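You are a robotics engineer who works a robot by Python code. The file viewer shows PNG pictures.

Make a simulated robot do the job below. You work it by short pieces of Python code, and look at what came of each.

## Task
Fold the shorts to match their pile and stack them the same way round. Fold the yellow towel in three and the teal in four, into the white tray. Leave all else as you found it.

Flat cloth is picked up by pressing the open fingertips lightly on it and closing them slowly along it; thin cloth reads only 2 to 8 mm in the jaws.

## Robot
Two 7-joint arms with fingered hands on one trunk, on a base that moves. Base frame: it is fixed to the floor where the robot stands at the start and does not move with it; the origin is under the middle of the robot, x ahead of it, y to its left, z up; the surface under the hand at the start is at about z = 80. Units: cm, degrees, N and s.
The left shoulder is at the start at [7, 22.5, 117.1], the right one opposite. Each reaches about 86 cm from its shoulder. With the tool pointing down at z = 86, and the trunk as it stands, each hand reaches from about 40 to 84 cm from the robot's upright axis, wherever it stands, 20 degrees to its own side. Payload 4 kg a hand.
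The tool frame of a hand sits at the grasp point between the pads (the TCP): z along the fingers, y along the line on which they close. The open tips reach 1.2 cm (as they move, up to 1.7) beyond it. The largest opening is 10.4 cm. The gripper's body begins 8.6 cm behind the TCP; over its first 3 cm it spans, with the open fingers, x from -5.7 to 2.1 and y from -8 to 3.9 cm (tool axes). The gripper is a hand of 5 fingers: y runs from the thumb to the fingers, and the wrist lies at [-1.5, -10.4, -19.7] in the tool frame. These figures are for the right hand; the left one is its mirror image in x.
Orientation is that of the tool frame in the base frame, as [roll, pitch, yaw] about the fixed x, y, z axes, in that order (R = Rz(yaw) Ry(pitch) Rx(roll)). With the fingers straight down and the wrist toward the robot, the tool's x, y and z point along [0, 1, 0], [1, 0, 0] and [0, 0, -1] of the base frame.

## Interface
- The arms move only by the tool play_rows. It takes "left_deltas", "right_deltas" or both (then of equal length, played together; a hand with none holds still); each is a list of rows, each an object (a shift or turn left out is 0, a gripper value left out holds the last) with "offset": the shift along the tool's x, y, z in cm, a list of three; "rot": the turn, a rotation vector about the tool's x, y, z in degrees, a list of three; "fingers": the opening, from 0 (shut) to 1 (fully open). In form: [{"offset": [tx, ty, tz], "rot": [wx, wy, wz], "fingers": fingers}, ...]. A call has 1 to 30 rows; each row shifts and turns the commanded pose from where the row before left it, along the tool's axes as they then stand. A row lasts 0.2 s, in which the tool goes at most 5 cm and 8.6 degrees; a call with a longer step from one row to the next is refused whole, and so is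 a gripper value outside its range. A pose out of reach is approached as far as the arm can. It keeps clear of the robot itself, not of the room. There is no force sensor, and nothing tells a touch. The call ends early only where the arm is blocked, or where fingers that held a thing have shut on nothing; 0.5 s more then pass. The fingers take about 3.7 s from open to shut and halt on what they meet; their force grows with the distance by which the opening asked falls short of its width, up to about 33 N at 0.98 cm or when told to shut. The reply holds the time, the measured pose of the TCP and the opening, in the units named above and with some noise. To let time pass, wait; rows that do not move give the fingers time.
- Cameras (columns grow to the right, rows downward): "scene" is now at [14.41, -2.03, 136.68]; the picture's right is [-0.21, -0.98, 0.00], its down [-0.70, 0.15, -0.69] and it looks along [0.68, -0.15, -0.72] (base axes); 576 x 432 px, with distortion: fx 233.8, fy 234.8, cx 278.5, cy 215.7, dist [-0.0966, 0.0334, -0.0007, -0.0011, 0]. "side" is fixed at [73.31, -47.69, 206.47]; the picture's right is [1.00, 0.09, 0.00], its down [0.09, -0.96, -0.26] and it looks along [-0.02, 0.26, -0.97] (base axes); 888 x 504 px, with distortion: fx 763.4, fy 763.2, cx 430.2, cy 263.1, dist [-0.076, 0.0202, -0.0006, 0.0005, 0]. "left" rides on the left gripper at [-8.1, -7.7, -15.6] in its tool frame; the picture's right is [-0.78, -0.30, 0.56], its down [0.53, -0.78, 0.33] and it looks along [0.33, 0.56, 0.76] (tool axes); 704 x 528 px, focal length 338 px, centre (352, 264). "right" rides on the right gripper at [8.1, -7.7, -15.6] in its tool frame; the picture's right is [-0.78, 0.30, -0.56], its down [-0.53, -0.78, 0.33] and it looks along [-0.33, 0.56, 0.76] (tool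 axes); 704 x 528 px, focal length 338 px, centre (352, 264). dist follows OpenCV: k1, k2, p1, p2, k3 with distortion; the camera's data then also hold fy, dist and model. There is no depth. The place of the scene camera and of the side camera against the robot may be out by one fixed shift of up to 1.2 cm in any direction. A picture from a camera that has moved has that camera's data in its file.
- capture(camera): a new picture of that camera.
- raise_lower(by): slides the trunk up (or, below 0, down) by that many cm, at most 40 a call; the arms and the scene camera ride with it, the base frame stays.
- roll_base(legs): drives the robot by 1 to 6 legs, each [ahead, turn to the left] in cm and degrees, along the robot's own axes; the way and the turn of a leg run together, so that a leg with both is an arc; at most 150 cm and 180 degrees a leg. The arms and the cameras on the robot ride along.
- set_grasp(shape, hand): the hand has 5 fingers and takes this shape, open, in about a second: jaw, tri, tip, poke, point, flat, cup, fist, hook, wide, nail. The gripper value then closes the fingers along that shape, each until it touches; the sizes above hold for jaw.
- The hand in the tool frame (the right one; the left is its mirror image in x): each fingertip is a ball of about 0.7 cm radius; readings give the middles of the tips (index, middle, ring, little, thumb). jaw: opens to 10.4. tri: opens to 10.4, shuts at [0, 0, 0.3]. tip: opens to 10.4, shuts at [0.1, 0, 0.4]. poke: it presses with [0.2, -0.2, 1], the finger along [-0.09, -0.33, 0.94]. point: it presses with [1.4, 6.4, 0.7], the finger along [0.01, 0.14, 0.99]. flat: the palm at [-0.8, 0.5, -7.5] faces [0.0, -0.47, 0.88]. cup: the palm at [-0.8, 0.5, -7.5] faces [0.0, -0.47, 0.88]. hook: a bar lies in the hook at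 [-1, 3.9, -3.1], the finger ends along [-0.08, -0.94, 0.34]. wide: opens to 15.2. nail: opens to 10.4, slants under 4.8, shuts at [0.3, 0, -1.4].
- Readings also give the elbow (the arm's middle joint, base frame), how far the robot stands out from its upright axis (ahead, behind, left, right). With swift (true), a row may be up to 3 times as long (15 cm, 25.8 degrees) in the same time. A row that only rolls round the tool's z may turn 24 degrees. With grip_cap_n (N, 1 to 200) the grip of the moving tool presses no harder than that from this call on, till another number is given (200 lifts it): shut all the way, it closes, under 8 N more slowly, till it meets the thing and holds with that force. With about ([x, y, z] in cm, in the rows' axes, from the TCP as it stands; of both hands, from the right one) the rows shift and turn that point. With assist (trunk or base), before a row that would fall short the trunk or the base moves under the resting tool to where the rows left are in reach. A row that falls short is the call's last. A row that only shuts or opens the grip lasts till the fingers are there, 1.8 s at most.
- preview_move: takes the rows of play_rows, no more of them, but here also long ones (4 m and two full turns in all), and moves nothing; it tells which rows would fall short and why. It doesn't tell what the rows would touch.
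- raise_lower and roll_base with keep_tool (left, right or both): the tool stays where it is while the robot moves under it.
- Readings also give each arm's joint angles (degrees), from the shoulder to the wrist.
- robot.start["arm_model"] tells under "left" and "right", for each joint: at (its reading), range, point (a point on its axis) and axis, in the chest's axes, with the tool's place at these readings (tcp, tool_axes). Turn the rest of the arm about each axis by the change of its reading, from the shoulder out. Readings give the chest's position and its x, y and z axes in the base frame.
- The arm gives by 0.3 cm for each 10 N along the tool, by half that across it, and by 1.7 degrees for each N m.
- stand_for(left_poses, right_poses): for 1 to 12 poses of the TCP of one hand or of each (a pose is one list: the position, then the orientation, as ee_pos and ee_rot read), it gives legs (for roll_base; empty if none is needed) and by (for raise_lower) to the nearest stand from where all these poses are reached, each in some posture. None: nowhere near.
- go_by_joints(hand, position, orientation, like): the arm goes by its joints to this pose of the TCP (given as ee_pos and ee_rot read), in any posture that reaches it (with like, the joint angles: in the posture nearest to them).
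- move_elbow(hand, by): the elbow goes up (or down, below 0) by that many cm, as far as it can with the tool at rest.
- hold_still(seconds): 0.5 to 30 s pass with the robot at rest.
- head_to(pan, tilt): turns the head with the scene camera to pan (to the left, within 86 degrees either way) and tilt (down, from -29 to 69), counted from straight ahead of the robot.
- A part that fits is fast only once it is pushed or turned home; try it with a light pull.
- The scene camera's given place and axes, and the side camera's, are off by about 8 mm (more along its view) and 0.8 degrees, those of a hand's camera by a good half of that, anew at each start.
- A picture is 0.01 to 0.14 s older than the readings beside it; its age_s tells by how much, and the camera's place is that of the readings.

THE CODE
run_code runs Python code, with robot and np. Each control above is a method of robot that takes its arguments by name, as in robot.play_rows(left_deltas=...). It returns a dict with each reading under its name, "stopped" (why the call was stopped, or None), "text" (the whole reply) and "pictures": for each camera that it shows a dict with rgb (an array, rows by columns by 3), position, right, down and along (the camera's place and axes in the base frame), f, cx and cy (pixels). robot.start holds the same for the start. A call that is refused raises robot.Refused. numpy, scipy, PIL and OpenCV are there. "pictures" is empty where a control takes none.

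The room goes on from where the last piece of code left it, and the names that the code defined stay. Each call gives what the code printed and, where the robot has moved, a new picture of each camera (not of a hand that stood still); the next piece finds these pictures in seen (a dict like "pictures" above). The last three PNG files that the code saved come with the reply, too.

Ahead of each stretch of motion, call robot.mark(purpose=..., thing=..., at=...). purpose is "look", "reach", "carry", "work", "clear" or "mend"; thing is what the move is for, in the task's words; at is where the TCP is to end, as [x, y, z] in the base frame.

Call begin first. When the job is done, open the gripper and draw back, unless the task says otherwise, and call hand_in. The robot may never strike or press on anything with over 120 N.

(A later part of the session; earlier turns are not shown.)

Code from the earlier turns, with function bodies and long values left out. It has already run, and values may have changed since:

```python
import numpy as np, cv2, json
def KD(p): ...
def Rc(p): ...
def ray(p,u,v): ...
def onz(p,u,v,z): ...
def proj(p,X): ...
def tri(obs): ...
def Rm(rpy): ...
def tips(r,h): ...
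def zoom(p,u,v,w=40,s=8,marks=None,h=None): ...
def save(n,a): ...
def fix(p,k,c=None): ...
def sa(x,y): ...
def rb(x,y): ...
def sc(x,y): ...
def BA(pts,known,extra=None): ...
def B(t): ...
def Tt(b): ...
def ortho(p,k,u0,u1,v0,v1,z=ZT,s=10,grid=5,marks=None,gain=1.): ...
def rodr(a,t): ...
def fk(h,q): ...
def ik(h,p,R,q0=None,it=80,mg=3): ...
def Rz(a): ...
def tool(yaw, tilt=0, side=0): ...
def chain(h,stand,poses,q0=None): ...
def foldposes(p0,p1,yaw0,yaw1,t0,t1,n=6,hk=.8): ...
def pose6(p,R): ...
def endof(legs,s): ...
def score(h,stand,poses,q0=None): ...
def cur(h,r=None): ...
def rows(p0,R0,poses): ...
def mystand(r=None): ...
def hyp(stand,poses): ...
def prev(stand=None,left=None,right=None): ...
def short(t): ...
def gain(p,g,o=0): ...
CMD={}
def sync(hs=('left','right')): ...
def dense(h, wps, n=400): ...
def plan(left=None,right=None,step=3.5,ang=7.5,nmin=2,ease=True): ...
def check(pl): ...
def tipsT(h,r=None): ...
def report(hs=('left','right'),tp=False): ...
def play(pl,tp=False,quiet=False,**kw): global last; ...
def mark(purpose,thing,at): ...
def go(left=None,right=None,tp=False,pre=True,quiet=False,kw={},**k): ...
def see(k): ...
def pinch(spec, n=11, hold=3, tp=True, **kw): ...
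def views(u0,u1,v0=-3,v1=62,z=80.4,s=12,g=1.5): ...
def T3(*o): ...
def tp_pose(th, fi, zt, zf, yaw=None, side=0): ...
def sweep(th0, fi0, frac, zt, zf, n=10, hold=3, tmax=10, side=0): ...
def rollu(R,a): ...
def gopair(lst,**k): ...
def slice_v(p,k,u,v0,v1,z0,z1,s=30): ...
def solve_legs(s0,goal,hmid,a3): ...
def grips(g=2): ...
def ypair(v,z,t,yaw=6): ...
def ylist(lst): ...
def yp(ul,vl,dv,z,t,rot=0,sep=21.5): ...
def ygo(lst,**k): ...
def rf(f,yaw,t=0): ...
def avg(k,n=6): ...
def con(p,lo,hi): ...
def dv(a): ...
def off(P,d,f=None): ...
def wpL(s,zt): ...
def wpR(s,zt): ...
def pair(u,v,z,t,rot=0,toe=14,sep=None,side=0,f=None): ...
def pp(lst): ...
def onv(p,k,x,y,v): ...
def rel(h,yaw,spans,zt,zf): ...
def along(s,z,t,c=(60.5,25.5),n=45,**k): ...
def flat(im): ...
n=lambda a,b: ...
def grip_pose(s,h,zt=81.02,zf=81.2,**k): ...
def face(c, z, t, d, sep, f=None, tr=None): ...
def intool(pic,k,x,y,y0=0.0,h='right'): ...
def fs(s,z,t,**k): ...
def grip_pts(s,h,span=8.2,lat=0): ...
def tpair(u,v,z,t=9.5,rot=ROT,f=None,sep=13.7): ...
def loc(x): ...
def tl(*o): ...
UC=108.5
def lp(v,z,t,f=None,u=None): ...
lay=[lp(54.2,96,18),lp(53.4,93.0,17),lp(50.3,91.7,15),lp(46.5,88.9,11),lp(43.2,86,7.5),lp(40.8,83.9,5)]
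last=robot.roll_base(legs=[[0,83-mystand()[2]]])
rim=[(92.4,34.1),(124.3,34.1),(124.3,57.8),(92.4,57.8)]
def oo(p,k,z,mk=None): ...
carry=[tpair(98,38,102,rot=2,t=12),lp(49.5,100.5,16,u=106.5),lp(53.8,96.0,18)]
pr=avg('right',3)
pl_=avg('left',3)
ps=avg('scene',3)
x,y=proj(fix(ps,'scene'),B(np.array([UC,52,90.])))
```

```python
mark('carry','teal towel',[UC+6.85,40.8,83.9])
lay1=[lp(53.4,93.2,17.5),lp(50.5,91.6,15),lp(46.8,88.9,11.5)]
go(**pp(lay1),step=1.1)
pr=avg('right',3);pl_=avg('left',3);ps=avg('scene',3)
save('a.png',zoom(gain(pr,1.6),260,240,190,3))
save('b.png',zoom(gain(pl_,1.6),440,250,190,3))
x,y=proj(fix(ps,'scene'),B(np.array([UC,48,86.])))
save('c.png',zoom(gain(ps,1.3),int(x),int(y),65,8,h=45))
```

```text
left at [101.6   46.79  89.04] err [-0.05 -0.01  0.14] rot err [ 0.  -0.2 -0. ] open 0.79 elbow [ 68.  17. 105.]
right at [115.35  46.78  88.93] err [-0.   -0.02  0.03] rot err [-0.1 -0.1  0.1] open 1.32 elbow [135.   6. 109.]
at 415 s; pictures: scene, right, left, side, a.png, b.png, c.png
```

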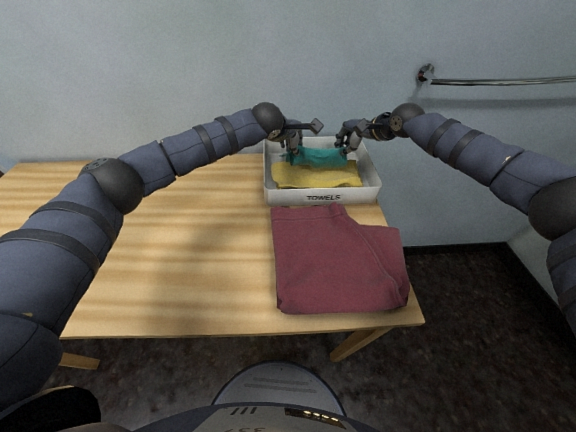

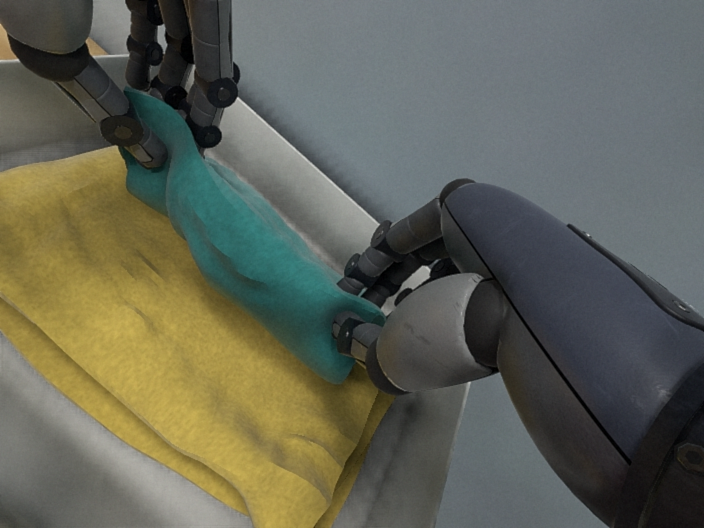

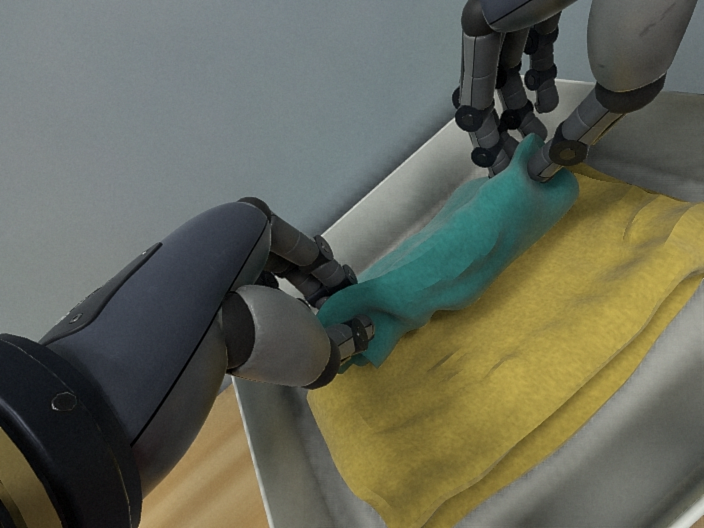

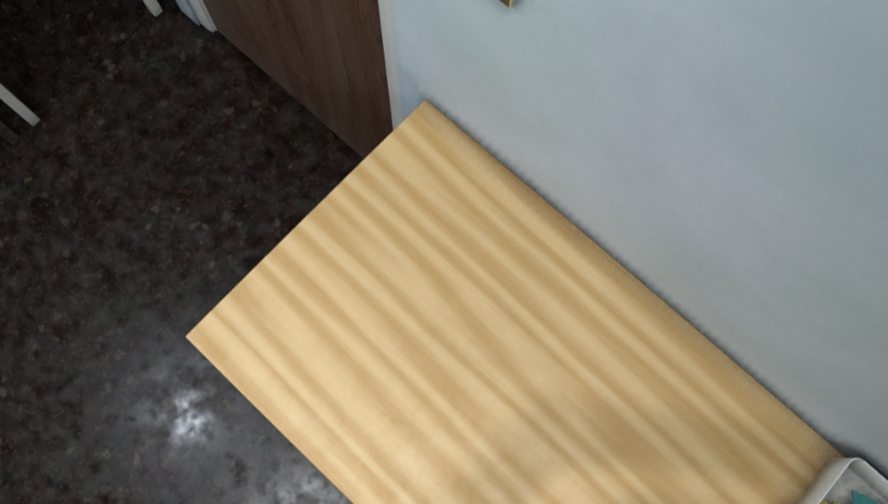

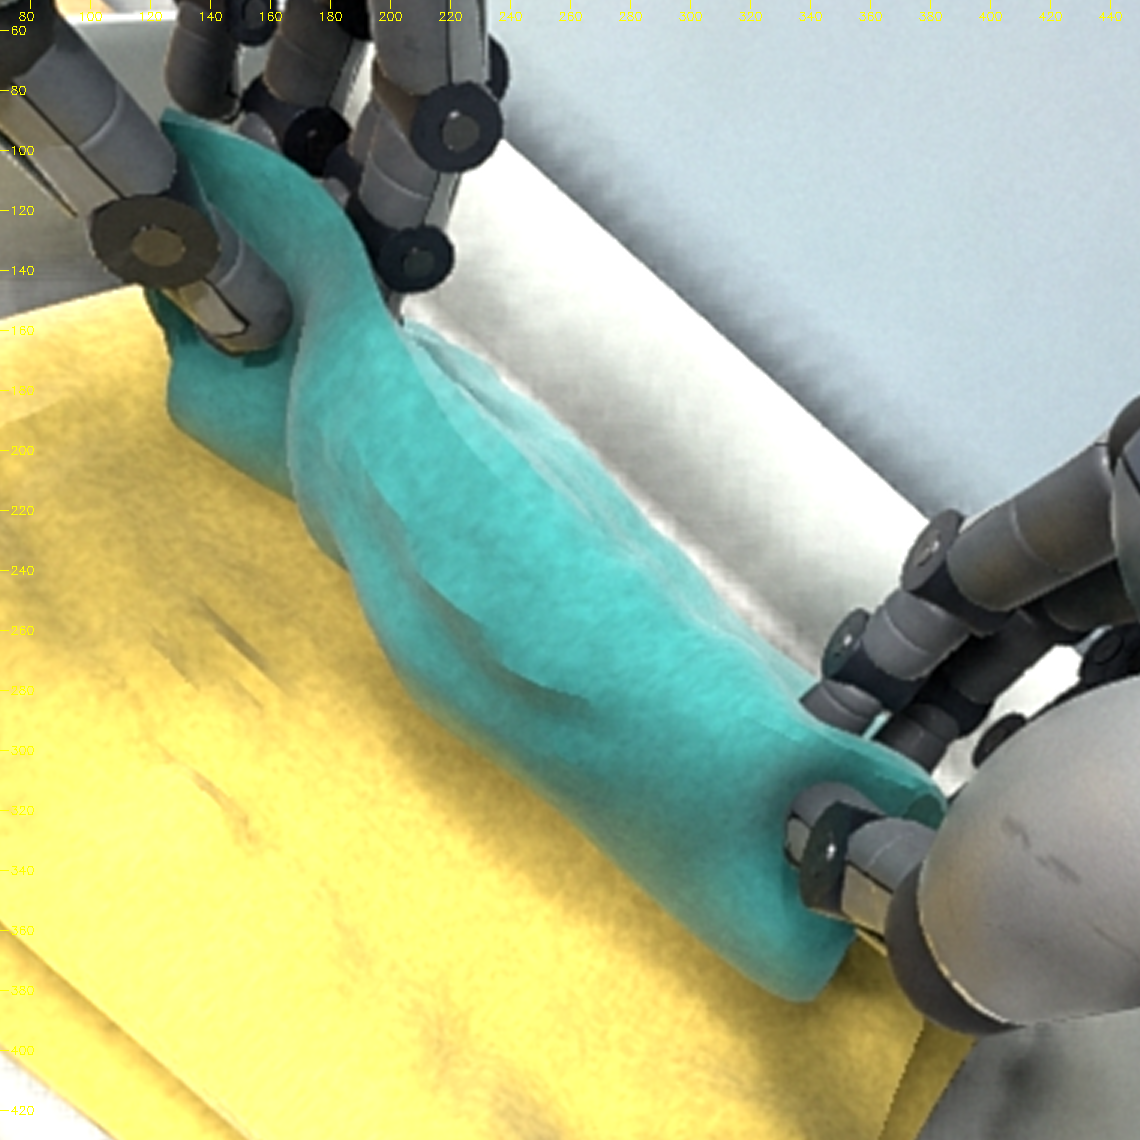

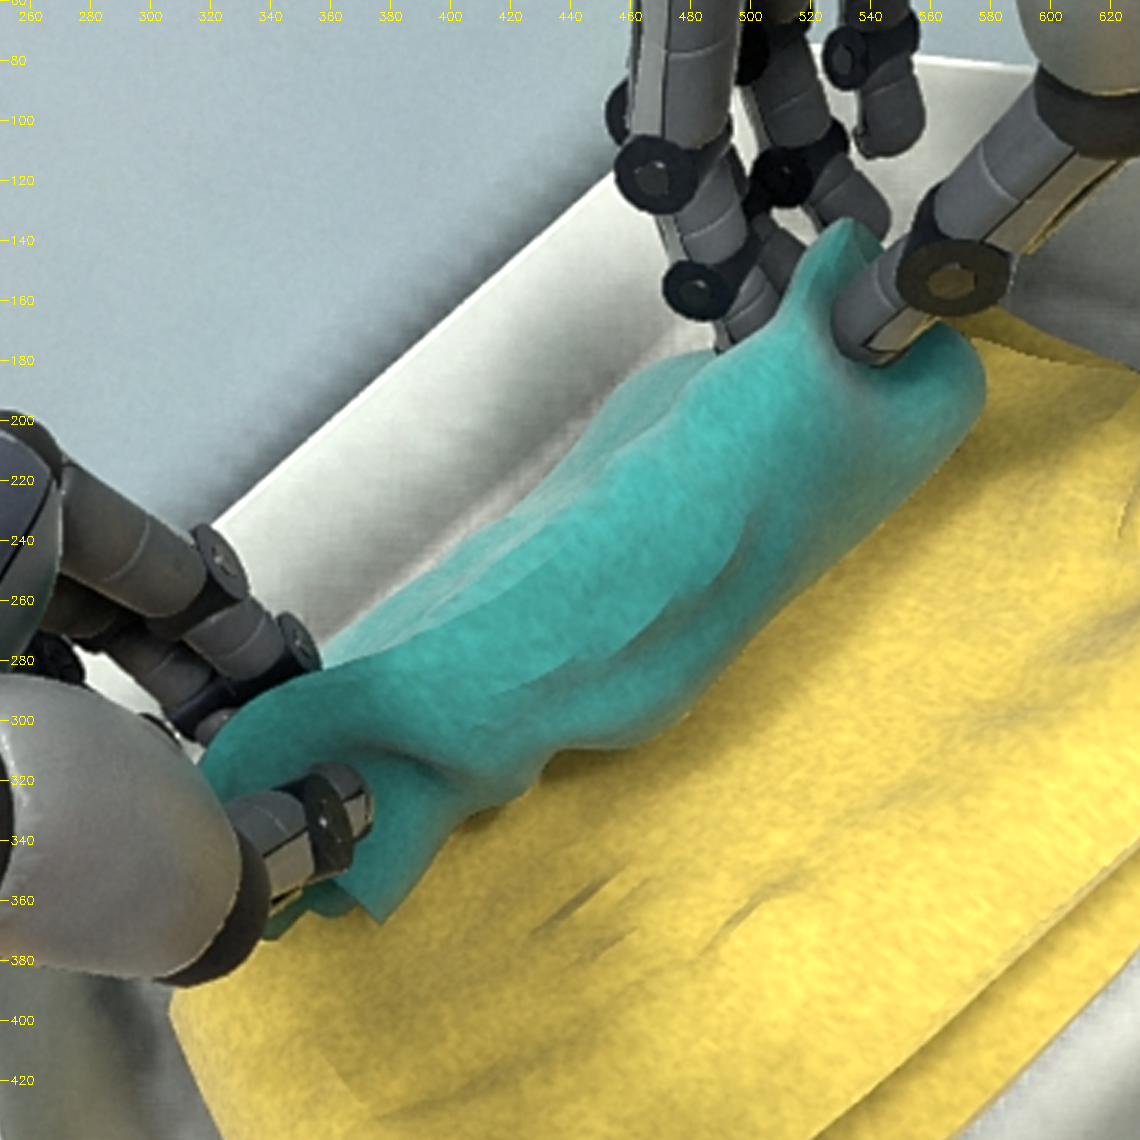

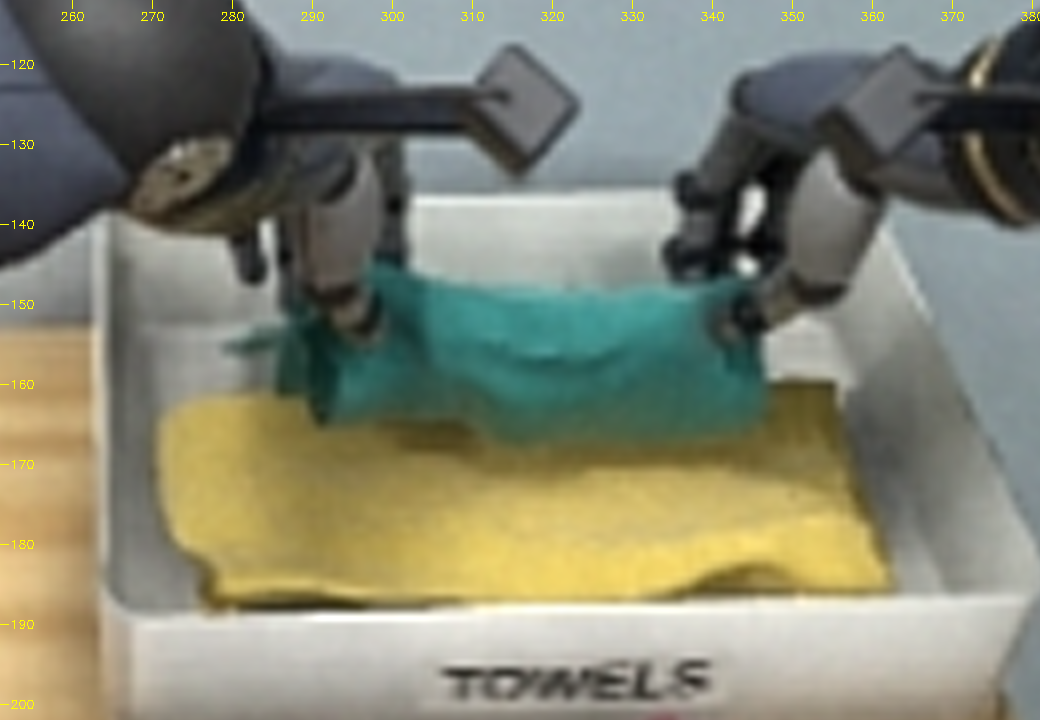

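```python
lay2=[lp(43.2,86.2,8),lp(40.6,84.1,5.5)]
go(**pp(lay2),step=1.1,tp=True)
pr=avg('right',3);pl_=avg('left',3);ps=avg('scene',3);pd=avg('side',3)
save('a.png',zoom(gain(pr,1.6),280,220,190,3))
save('b.png',zoom(gain(pl_,1.6),430,230,190,3))
save('c.png',np.hstack([zoom(gain(ps,1.3),int(x),int(y)+5,65,7,h=45),zoom(gain(pd,1.4),850,470,40,7,h=45)]))
```

```text
left at [101.56  40.56  84.35] err [-0.09 -0.04  0.25] rot err [ 0.2 -0.4  0.1] open 0.77 elbow [ 66.  16. 103.]
   tips [[102.6, 41.86, 84.04], [100.83, 42.19, 83.98], [99.31, 42.15, 84.06], [97.71, 42.7, 85.06], [101.77, 40.15, 84.26]] 
   tool [[-0.51, 1.51, 0.55], [1.26, 1.28, 0.32], [2.66, 0.79, -0.01], [4.19, 0.92, -1.24], [-0.31, -0.34, 0.1]]
right at [115.23  40.57  84.47] err [-0.12 -0.03  0.37] rot err [0.5 0.2 0. ] open 1.34 elbow [138.   3. 108.]
   tips [[114.15, 41.85, 84.33], [115.63, 42.58, 84.07], [117.49, 42.44, 84.17], [119.07, 43.01, 85.14], [115.32, 40.18, 84.34]] 
   tool [[0.58, 1.52, 0.39], [-1.07, 1.73, 0.44], [-2.76, 1.04, 0.03], [-4.29, 1.19, -1.16], [0.02, -0.42, 0.09]]
at 418 s; pictures: scene, right, left, side, a.png, b.png, c.png
```

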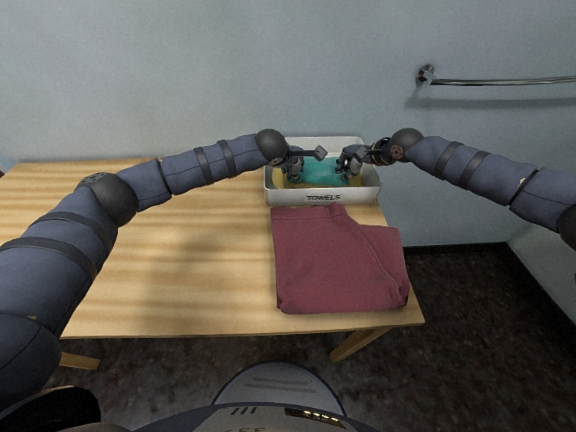

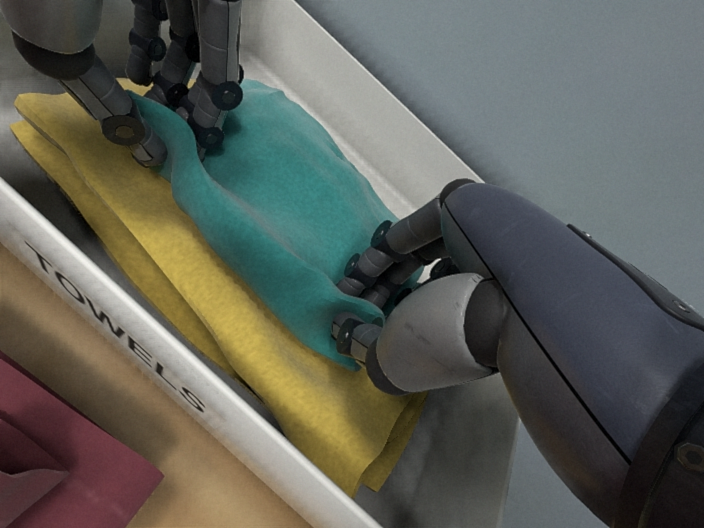

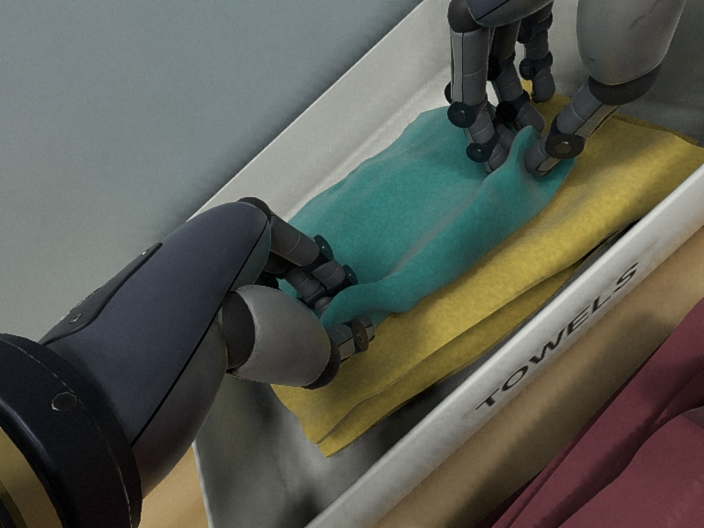

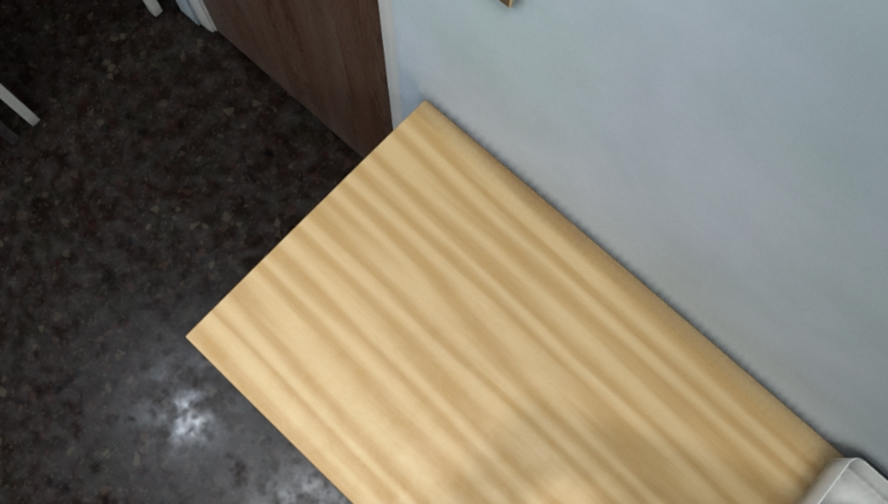

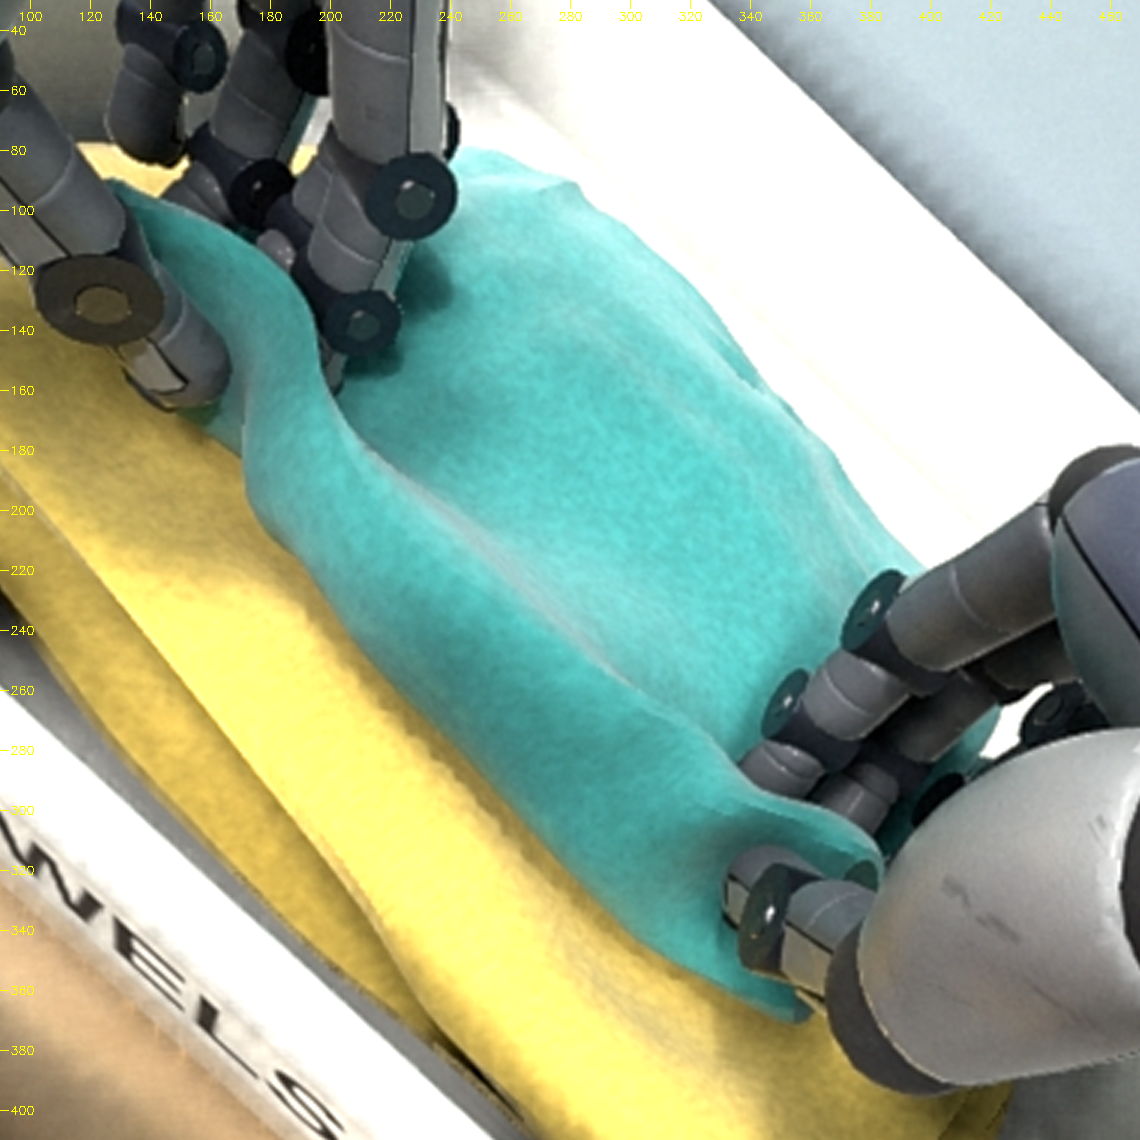

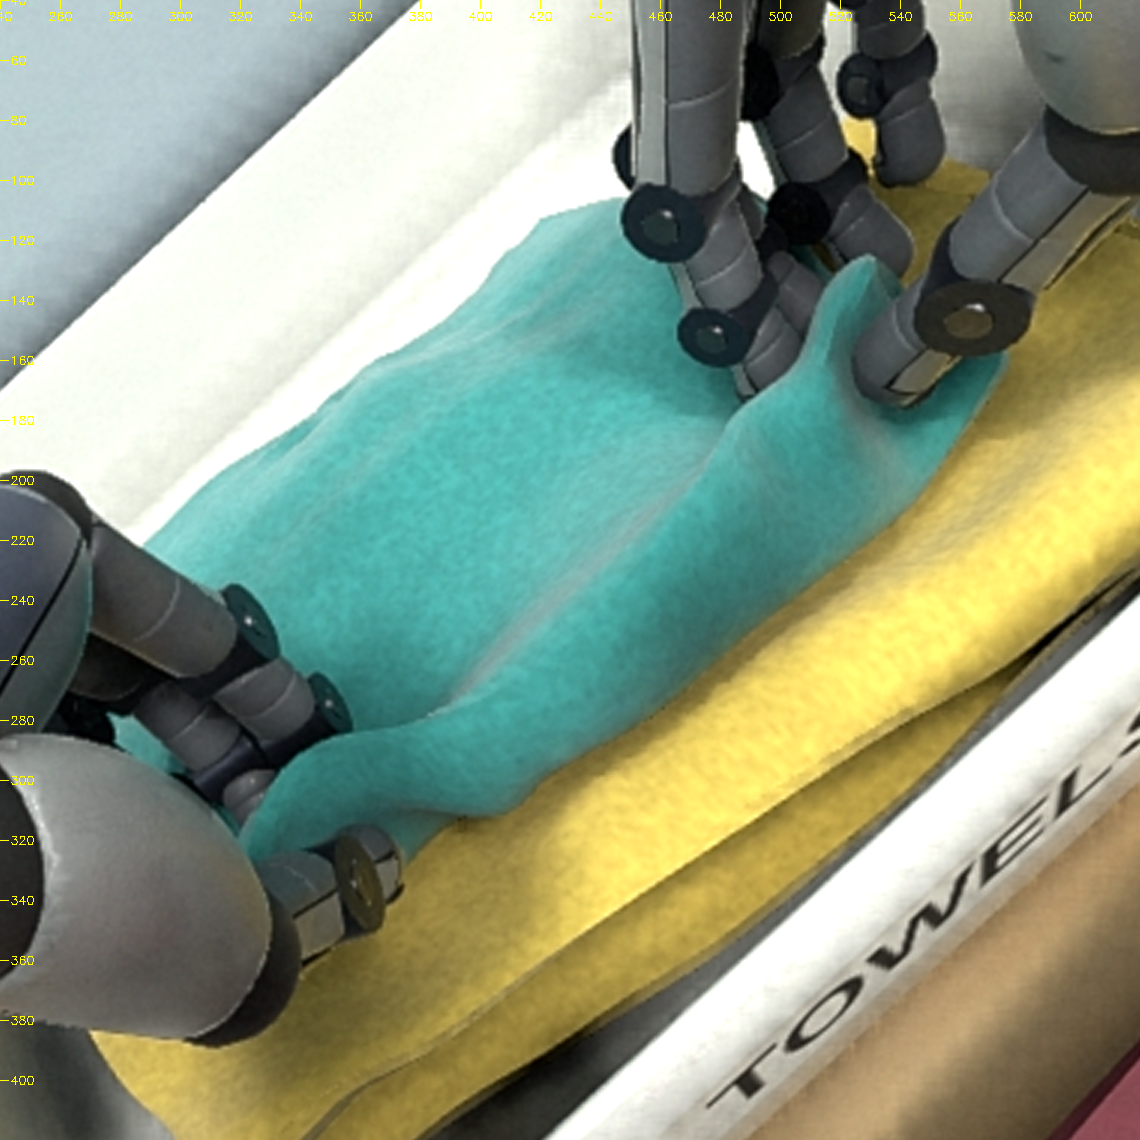

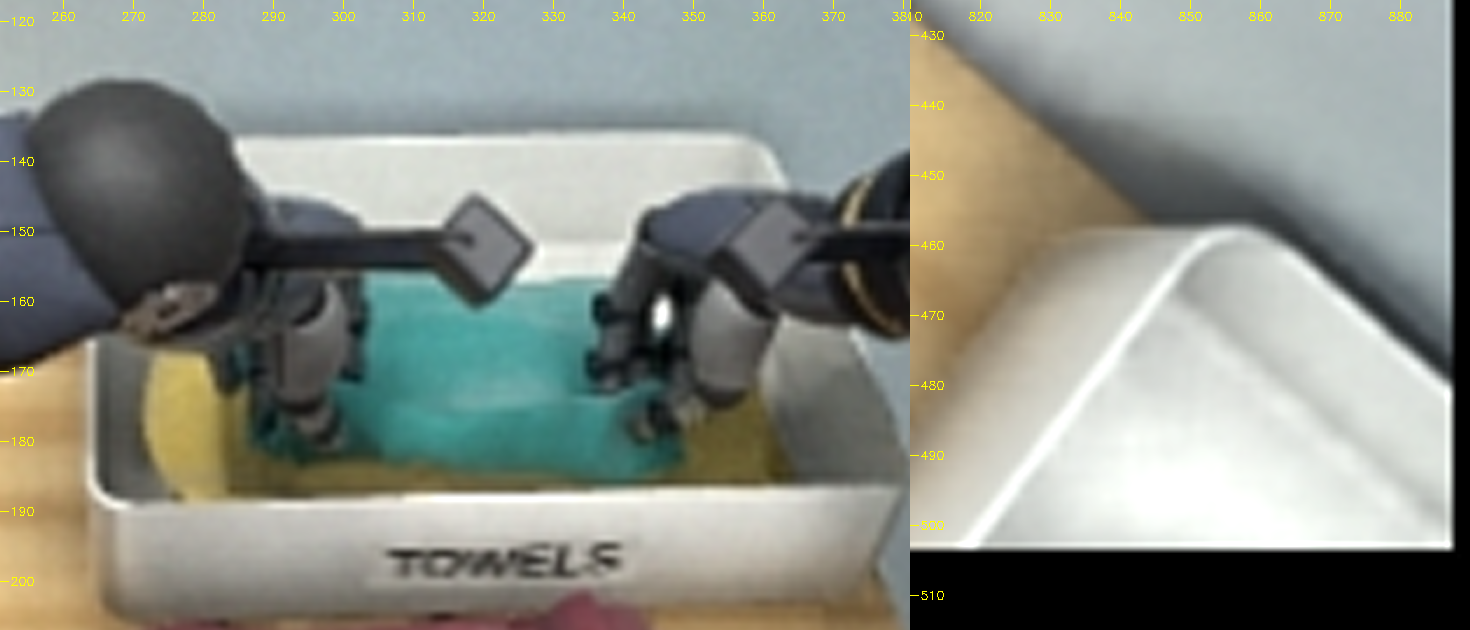

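```python
save('a.png',np.hstack([oo(ps,'scene',81.7),oo(pl_,'left',81.7),oo(pr,'right',81.7)]))
save('b.png',np.hstack([oo(ps,'scene',87.2,rim),oo(pl_,'left',87.2,rim),oo(pr,'right',87.2,rim)]))
r=robot.capture(camera='scene')
for h in('left','right'): print(h,cur(h,r)[0].round(2) if h+'_ee_pos' in r else None,CMD[h][0].round(2))
```

```text
left None [101.65  40.6   84.1 ]
right None [115.35  40.6   84.1 ]
at 418 s; pictures: a.png, b.png
```

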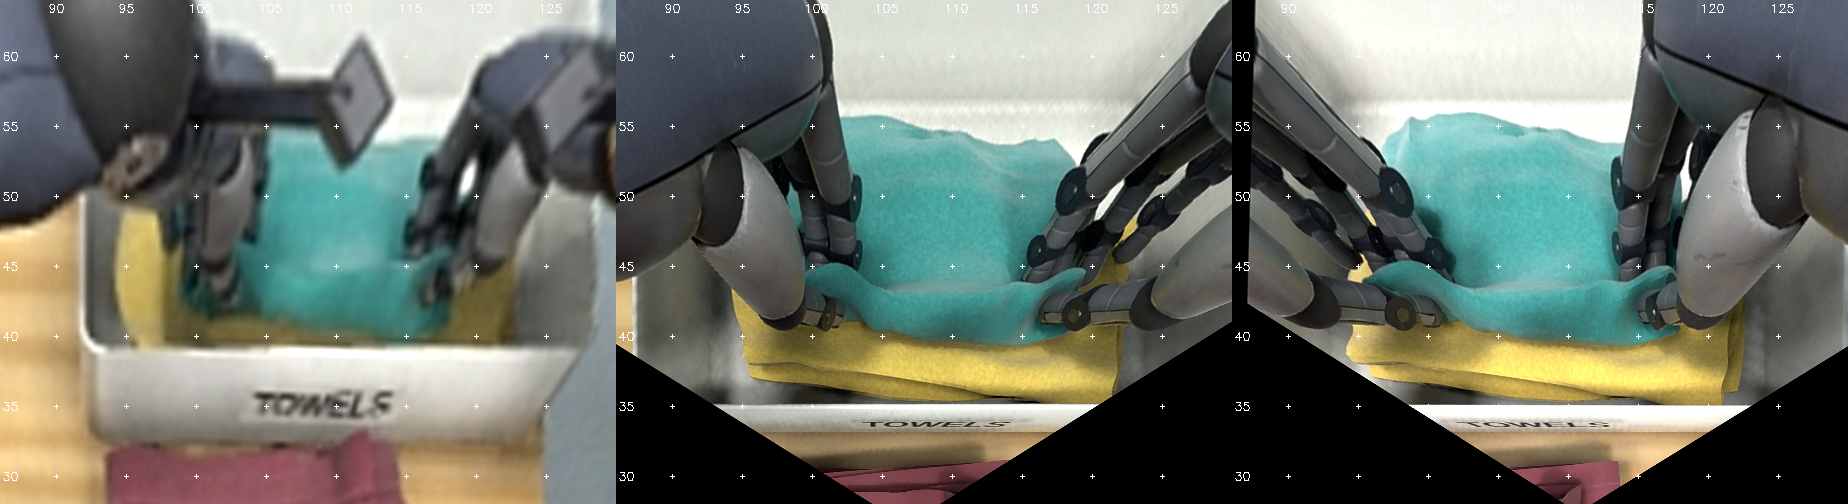

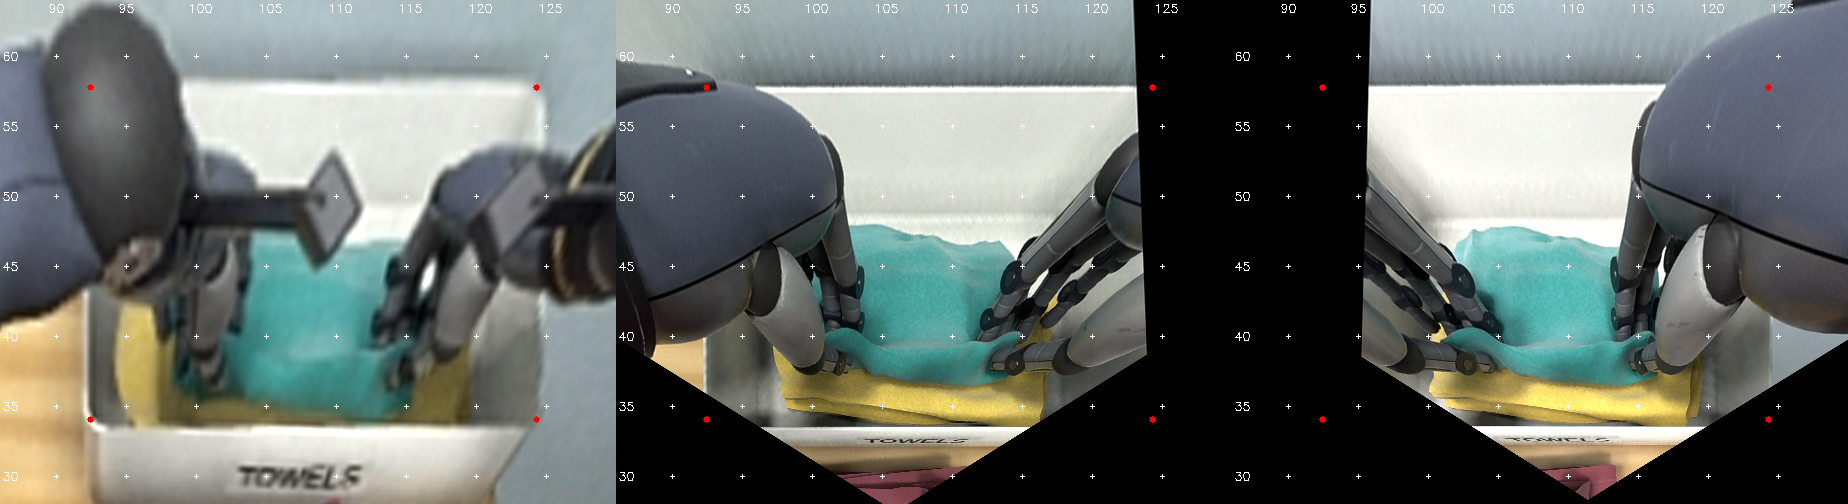

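```python
mark('clear','teal towel',[UC+6.85,40,97])
rel=[lp(40.55,84.3,5.5,f=0.14),lp(40.3,84.45,5.5,f=0.19),lp(40.05,84.6,5.5,f=0.24),lp(39.8,84.75,5.5,f=0.29),lp(39.7,84.9,5.5,f=0.34),lp(39.7,85.2,5.5,f=0.38),lp(39.7,85.8,5.5,f=0.42),lp(39.8,86.8,5.5,f=0.46),lp(39.9,88.2,6,f=0.5),lp(40,90,6.5,f=0.54),lp(40,92,7,f=0.58),lp(40,94,7.5,f=0.62),lp(40,95.3,8,f=0.66),lp(40,96,8,f=0.7)]
pl=pp(rel);print(check(pl))
play(pl,tp=True)
pr=avg('right',4);pl_=avg('left',4);ps=avg('scene',4)
save('a.png',np.hstack([oo(ps,'scene',82.3),oo(pl_,'left',82.3),oo(pr,'right',82.3)]))
save('c.png',zoom(gain(ps,1.3),int(x),int(y)+5,65,8,h=45))
```

```text
every row is in reach
left at [101.58  39.97  96.15] err [-0.07 -0.03  0.15] rot err [-0.2 -0.1  0.1] open 7.06 elbow [ 65.  17. 108.]
   tips [[103.56, 43.87, 96.39], [101.92, 44.38, 96.19], [100.4, 44.93, 96.4], [98.61, 45.38, 97.38], [100.33, 35.84, 95.29]] 
   tool [[-0.63, 4.31, 0.44], [1.1, 4.26, 0.39], [2.67, 4.35, -0.03], [4.35, 4.36, -1.27], [-0.03, -4.4, 0.27]]
right at [115.37  39.91  96.08] err [ 0.02 -0.09  0.08] rot err [-0.1  0.  -0.1] open 7.15 elbow [139.   2. 114.]
   tips [[113.38, 43.84, 96.36], [115.11, 44.36, 96.25], [116.69, 44.91, 96.4], [118.29, 45.12, 97.26], [116.68, 35.81, 95.22]] 
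   tool [[0.63, 4.35, 0.42], [-1.17, 4.3, 0.26], [-2.81, 4.36, -0.11], [-4.25, 4.19, -1.22], [-0.02, -4.38, 0.26]]
at 421 s; pictures: scene, right, left, side, a.png, c.png
```

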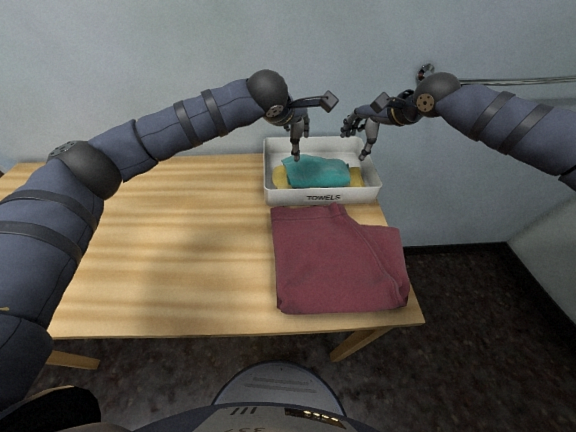

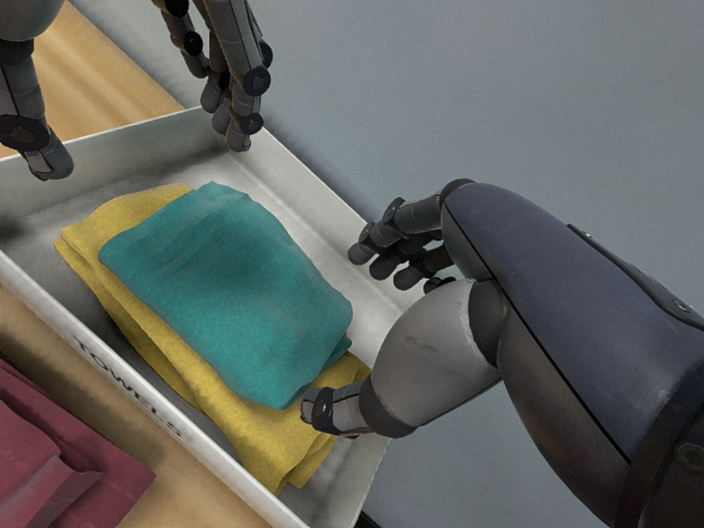

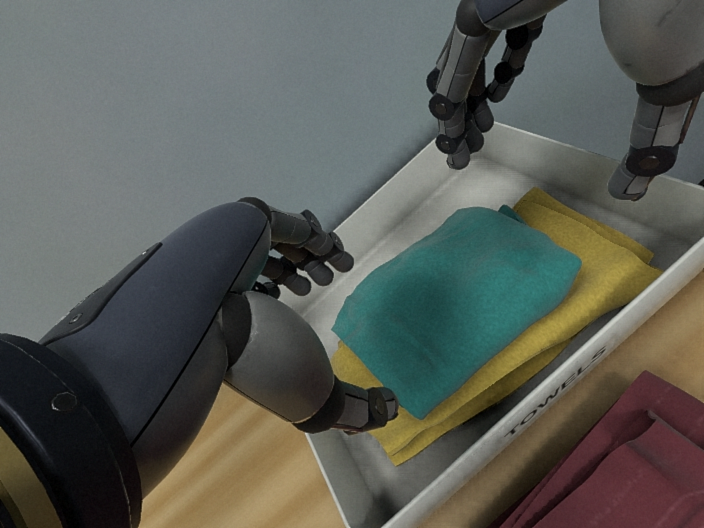

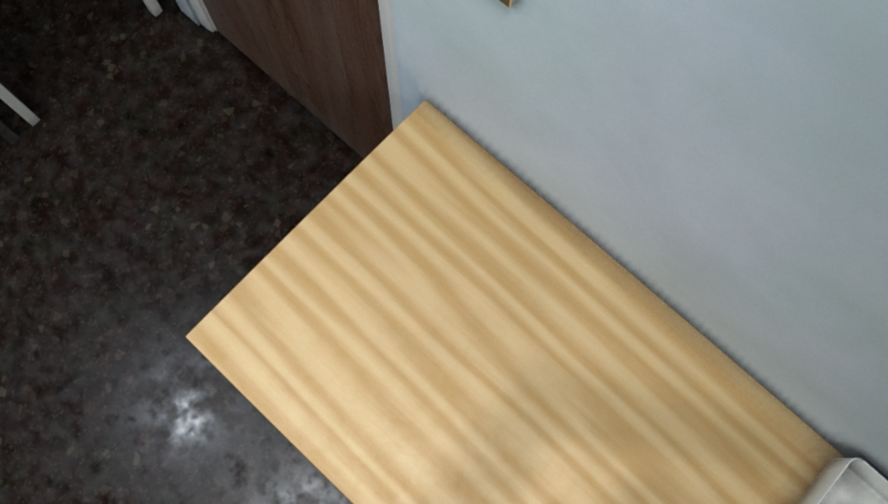

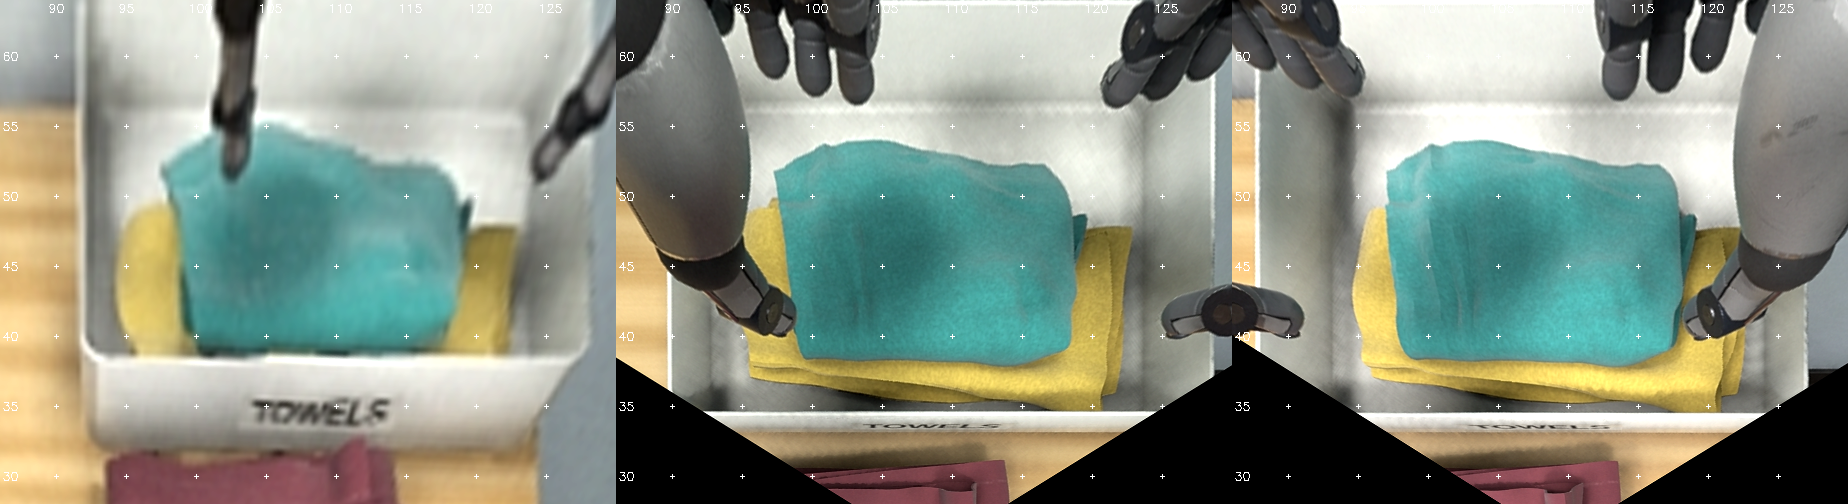

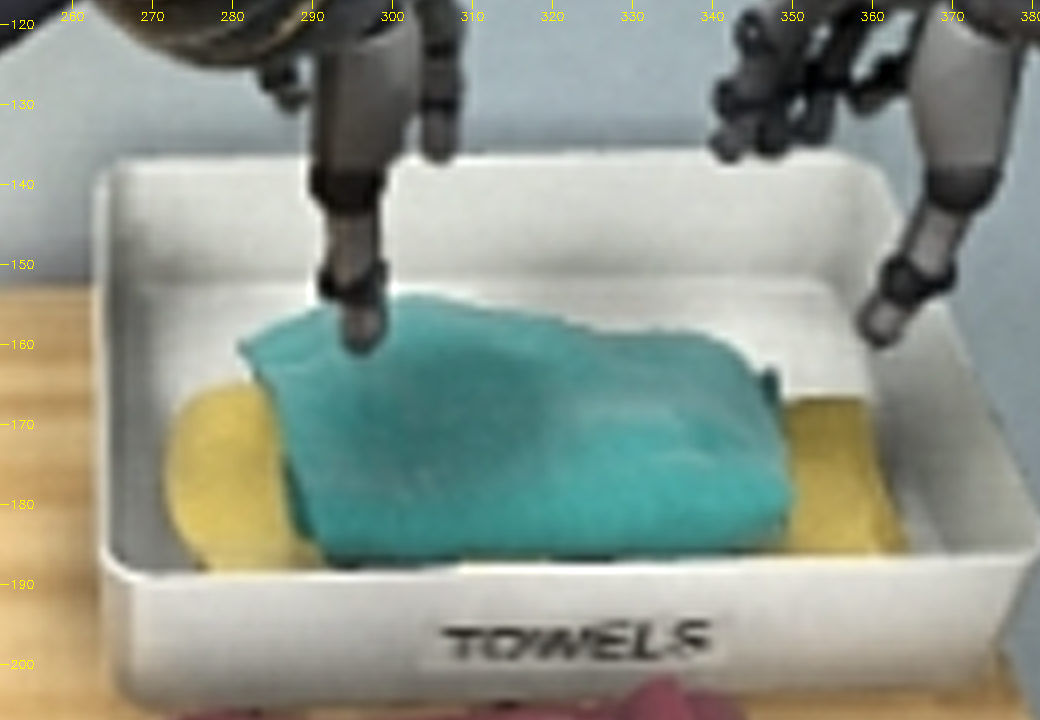

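```python
pr=avg('right',10);pl_=avg('left',10);ps=avg('scene',8)
def orf(p,k,z,u0=91,u1=126,v0=33,v1=59,s=14):
    q=fix(p,k)
    uu,vv=np.meshgrid(u0+(np.arange(int((u1-u0)*s)))/s,v1-(np.arange(int((v1-v0)*s)))/s)
    px=np.nan_to_num(proj(q,B(np.stack([uu,vv,np.full_like(uu,z)],-1))),nan=-10).astype(np.float32)
    return cv2.remap(p['rgb'].astype(np.float32),px[...,0],px[...,1],cv2.INTER_CUBIC)
def hp(a):
    g=np.log(np.clip(a,1,None).mean(2));return cv2.GaussianBlur(g,(0,0),1)-cv2.GaussianBlur(g,(0,0),4)
zs=np.arange(79.5,88,.2);S=[]
G=lambda a:cv2.GaussianBlur(a,(0,0),9)
for z in zs:
    a=hp(orf(pl_,'left',z));b=hp(orf(pr,'right',z))
    a=np.tanh(a/.015);b=np.tanh(b/.015)
    S.append(G(a*b)/np.sqrt(G(a*a)*G(b*b)+1e-9))
S=np.array(S);H=zs[S.argmax(0)];Q=S.max(0)
col=cv2.applyColorMap(np.clip((H-79.5)/8*255,0,255).astype(np.uint8),cv2.COLORMAP_JET)[...,::-1].copy();col[Q<.35]=0
save('a.png',np.hstack([cv2.resize(col,None,fx=1.6,fy=1.6),cv2.resize(np.clip(orf(pr,'right',83)*1.5,0,255).astype(np.uint8),None,fx=1.6,fy=1.6)]))
np.set_printoptions(linewidth=200)
us=np.arange(96,123,2);print('   ',us)
for v in np.arange(56,34,-1.5):
    print(v,np.array([H[int((59-v)*14),int((u-91)*14)] if Q[int((59-v)*14),int((u-91)*14)]>.35 else 0 for u in us]).round(1))
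save('b.png',zoom(gain(pr,1.7),215,330,170,4))
save('c.png',zoom(gain(pl_,1.7),495,325,175,4,h=150))
```

```text
[ 96  98 100 102 104 106 108 110 112 114 116 118 120 122]
56.0 [82.5 82.3 81.7 81.7 80.7 83.5 87.9 83.1 82.3 79.5 82.1 82.3 81.5  0. ]
54.5 [83.7 84.3 82.9 82.5 82.1 84.1 84.7 85.5 84.1 79.9 79.9 83.9 83.1 86.3]
53.0 [84.1 82.9 83.5 83.7 83.7 83.7 83.1 82.9 82.5 81.5 81.9 85.1 85.7  0. ]
51.5 [84.5 83.1 83.9 84.5 84.5 84.7 84.3 83.9 83.3 83.1 82.7 82.7 84.1 85.9]
50.0 [84.7 83.5 84.3 84.7 84.9 84.9 84.9 84.7 84.1 83.7 83.3 83.3 82.7 86.1]
48.5 [84.3  0.  84.3 84.9 84.9 85.1 85.1 84.7 84.3 84.1 84.1 83.9 83.1 81.9]
47.0 [82.3 84.3 84.5 85.1 84.9 85.1 85.1 84.7 84.5 84.3 84.5 84.1 84.3 85.7]
45.5 [ 0.  84.7 84.7 85.3 84.7 84.9 84.9 84.7 84.7 84.7 84.9 84.3 85.9  0. ]
44.0 [ 0.   0.  84.7 85.1 84.9 84.9 84.9 85.1 85.3 85.3 85.3 84.3  0.   0. ]
42.5 [ 0.   0.  84.7 84.7 84.9 84.9 85.1 85.5 85.9 85.9 85.5  0.   0.   0. ]
41.0 [ 0.   0.   0.  84.9 85.1 85.1 85.3 85.7 85.9 85.9 85.7  0.   0.   0. ]
39.5 [79.5  0.  87.5 85.1 85.1 85.1 85.3 85.5 85.9 85.9  0.  83.3 82.1  0. ]
38.0 [80.5 81.3 82.5 82.3 82.3 82.3 82.3 80.5 82.5 80.5 79.5 82.3 82.3 81.7]
36.5 [85.3 82.7 82.1 81.1 81.5 82.1 82.1 81.1 84.7 82.9 82.9 82.7 82.5 81.7]
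35.0 [80.5 82.9 82.7 81.1 81.1 81.5 82.1 81.7 81.7 87.7 85.9 82.7 82.7 81.7]
at 421 s; pictures: a.png, b.png, c.png
```

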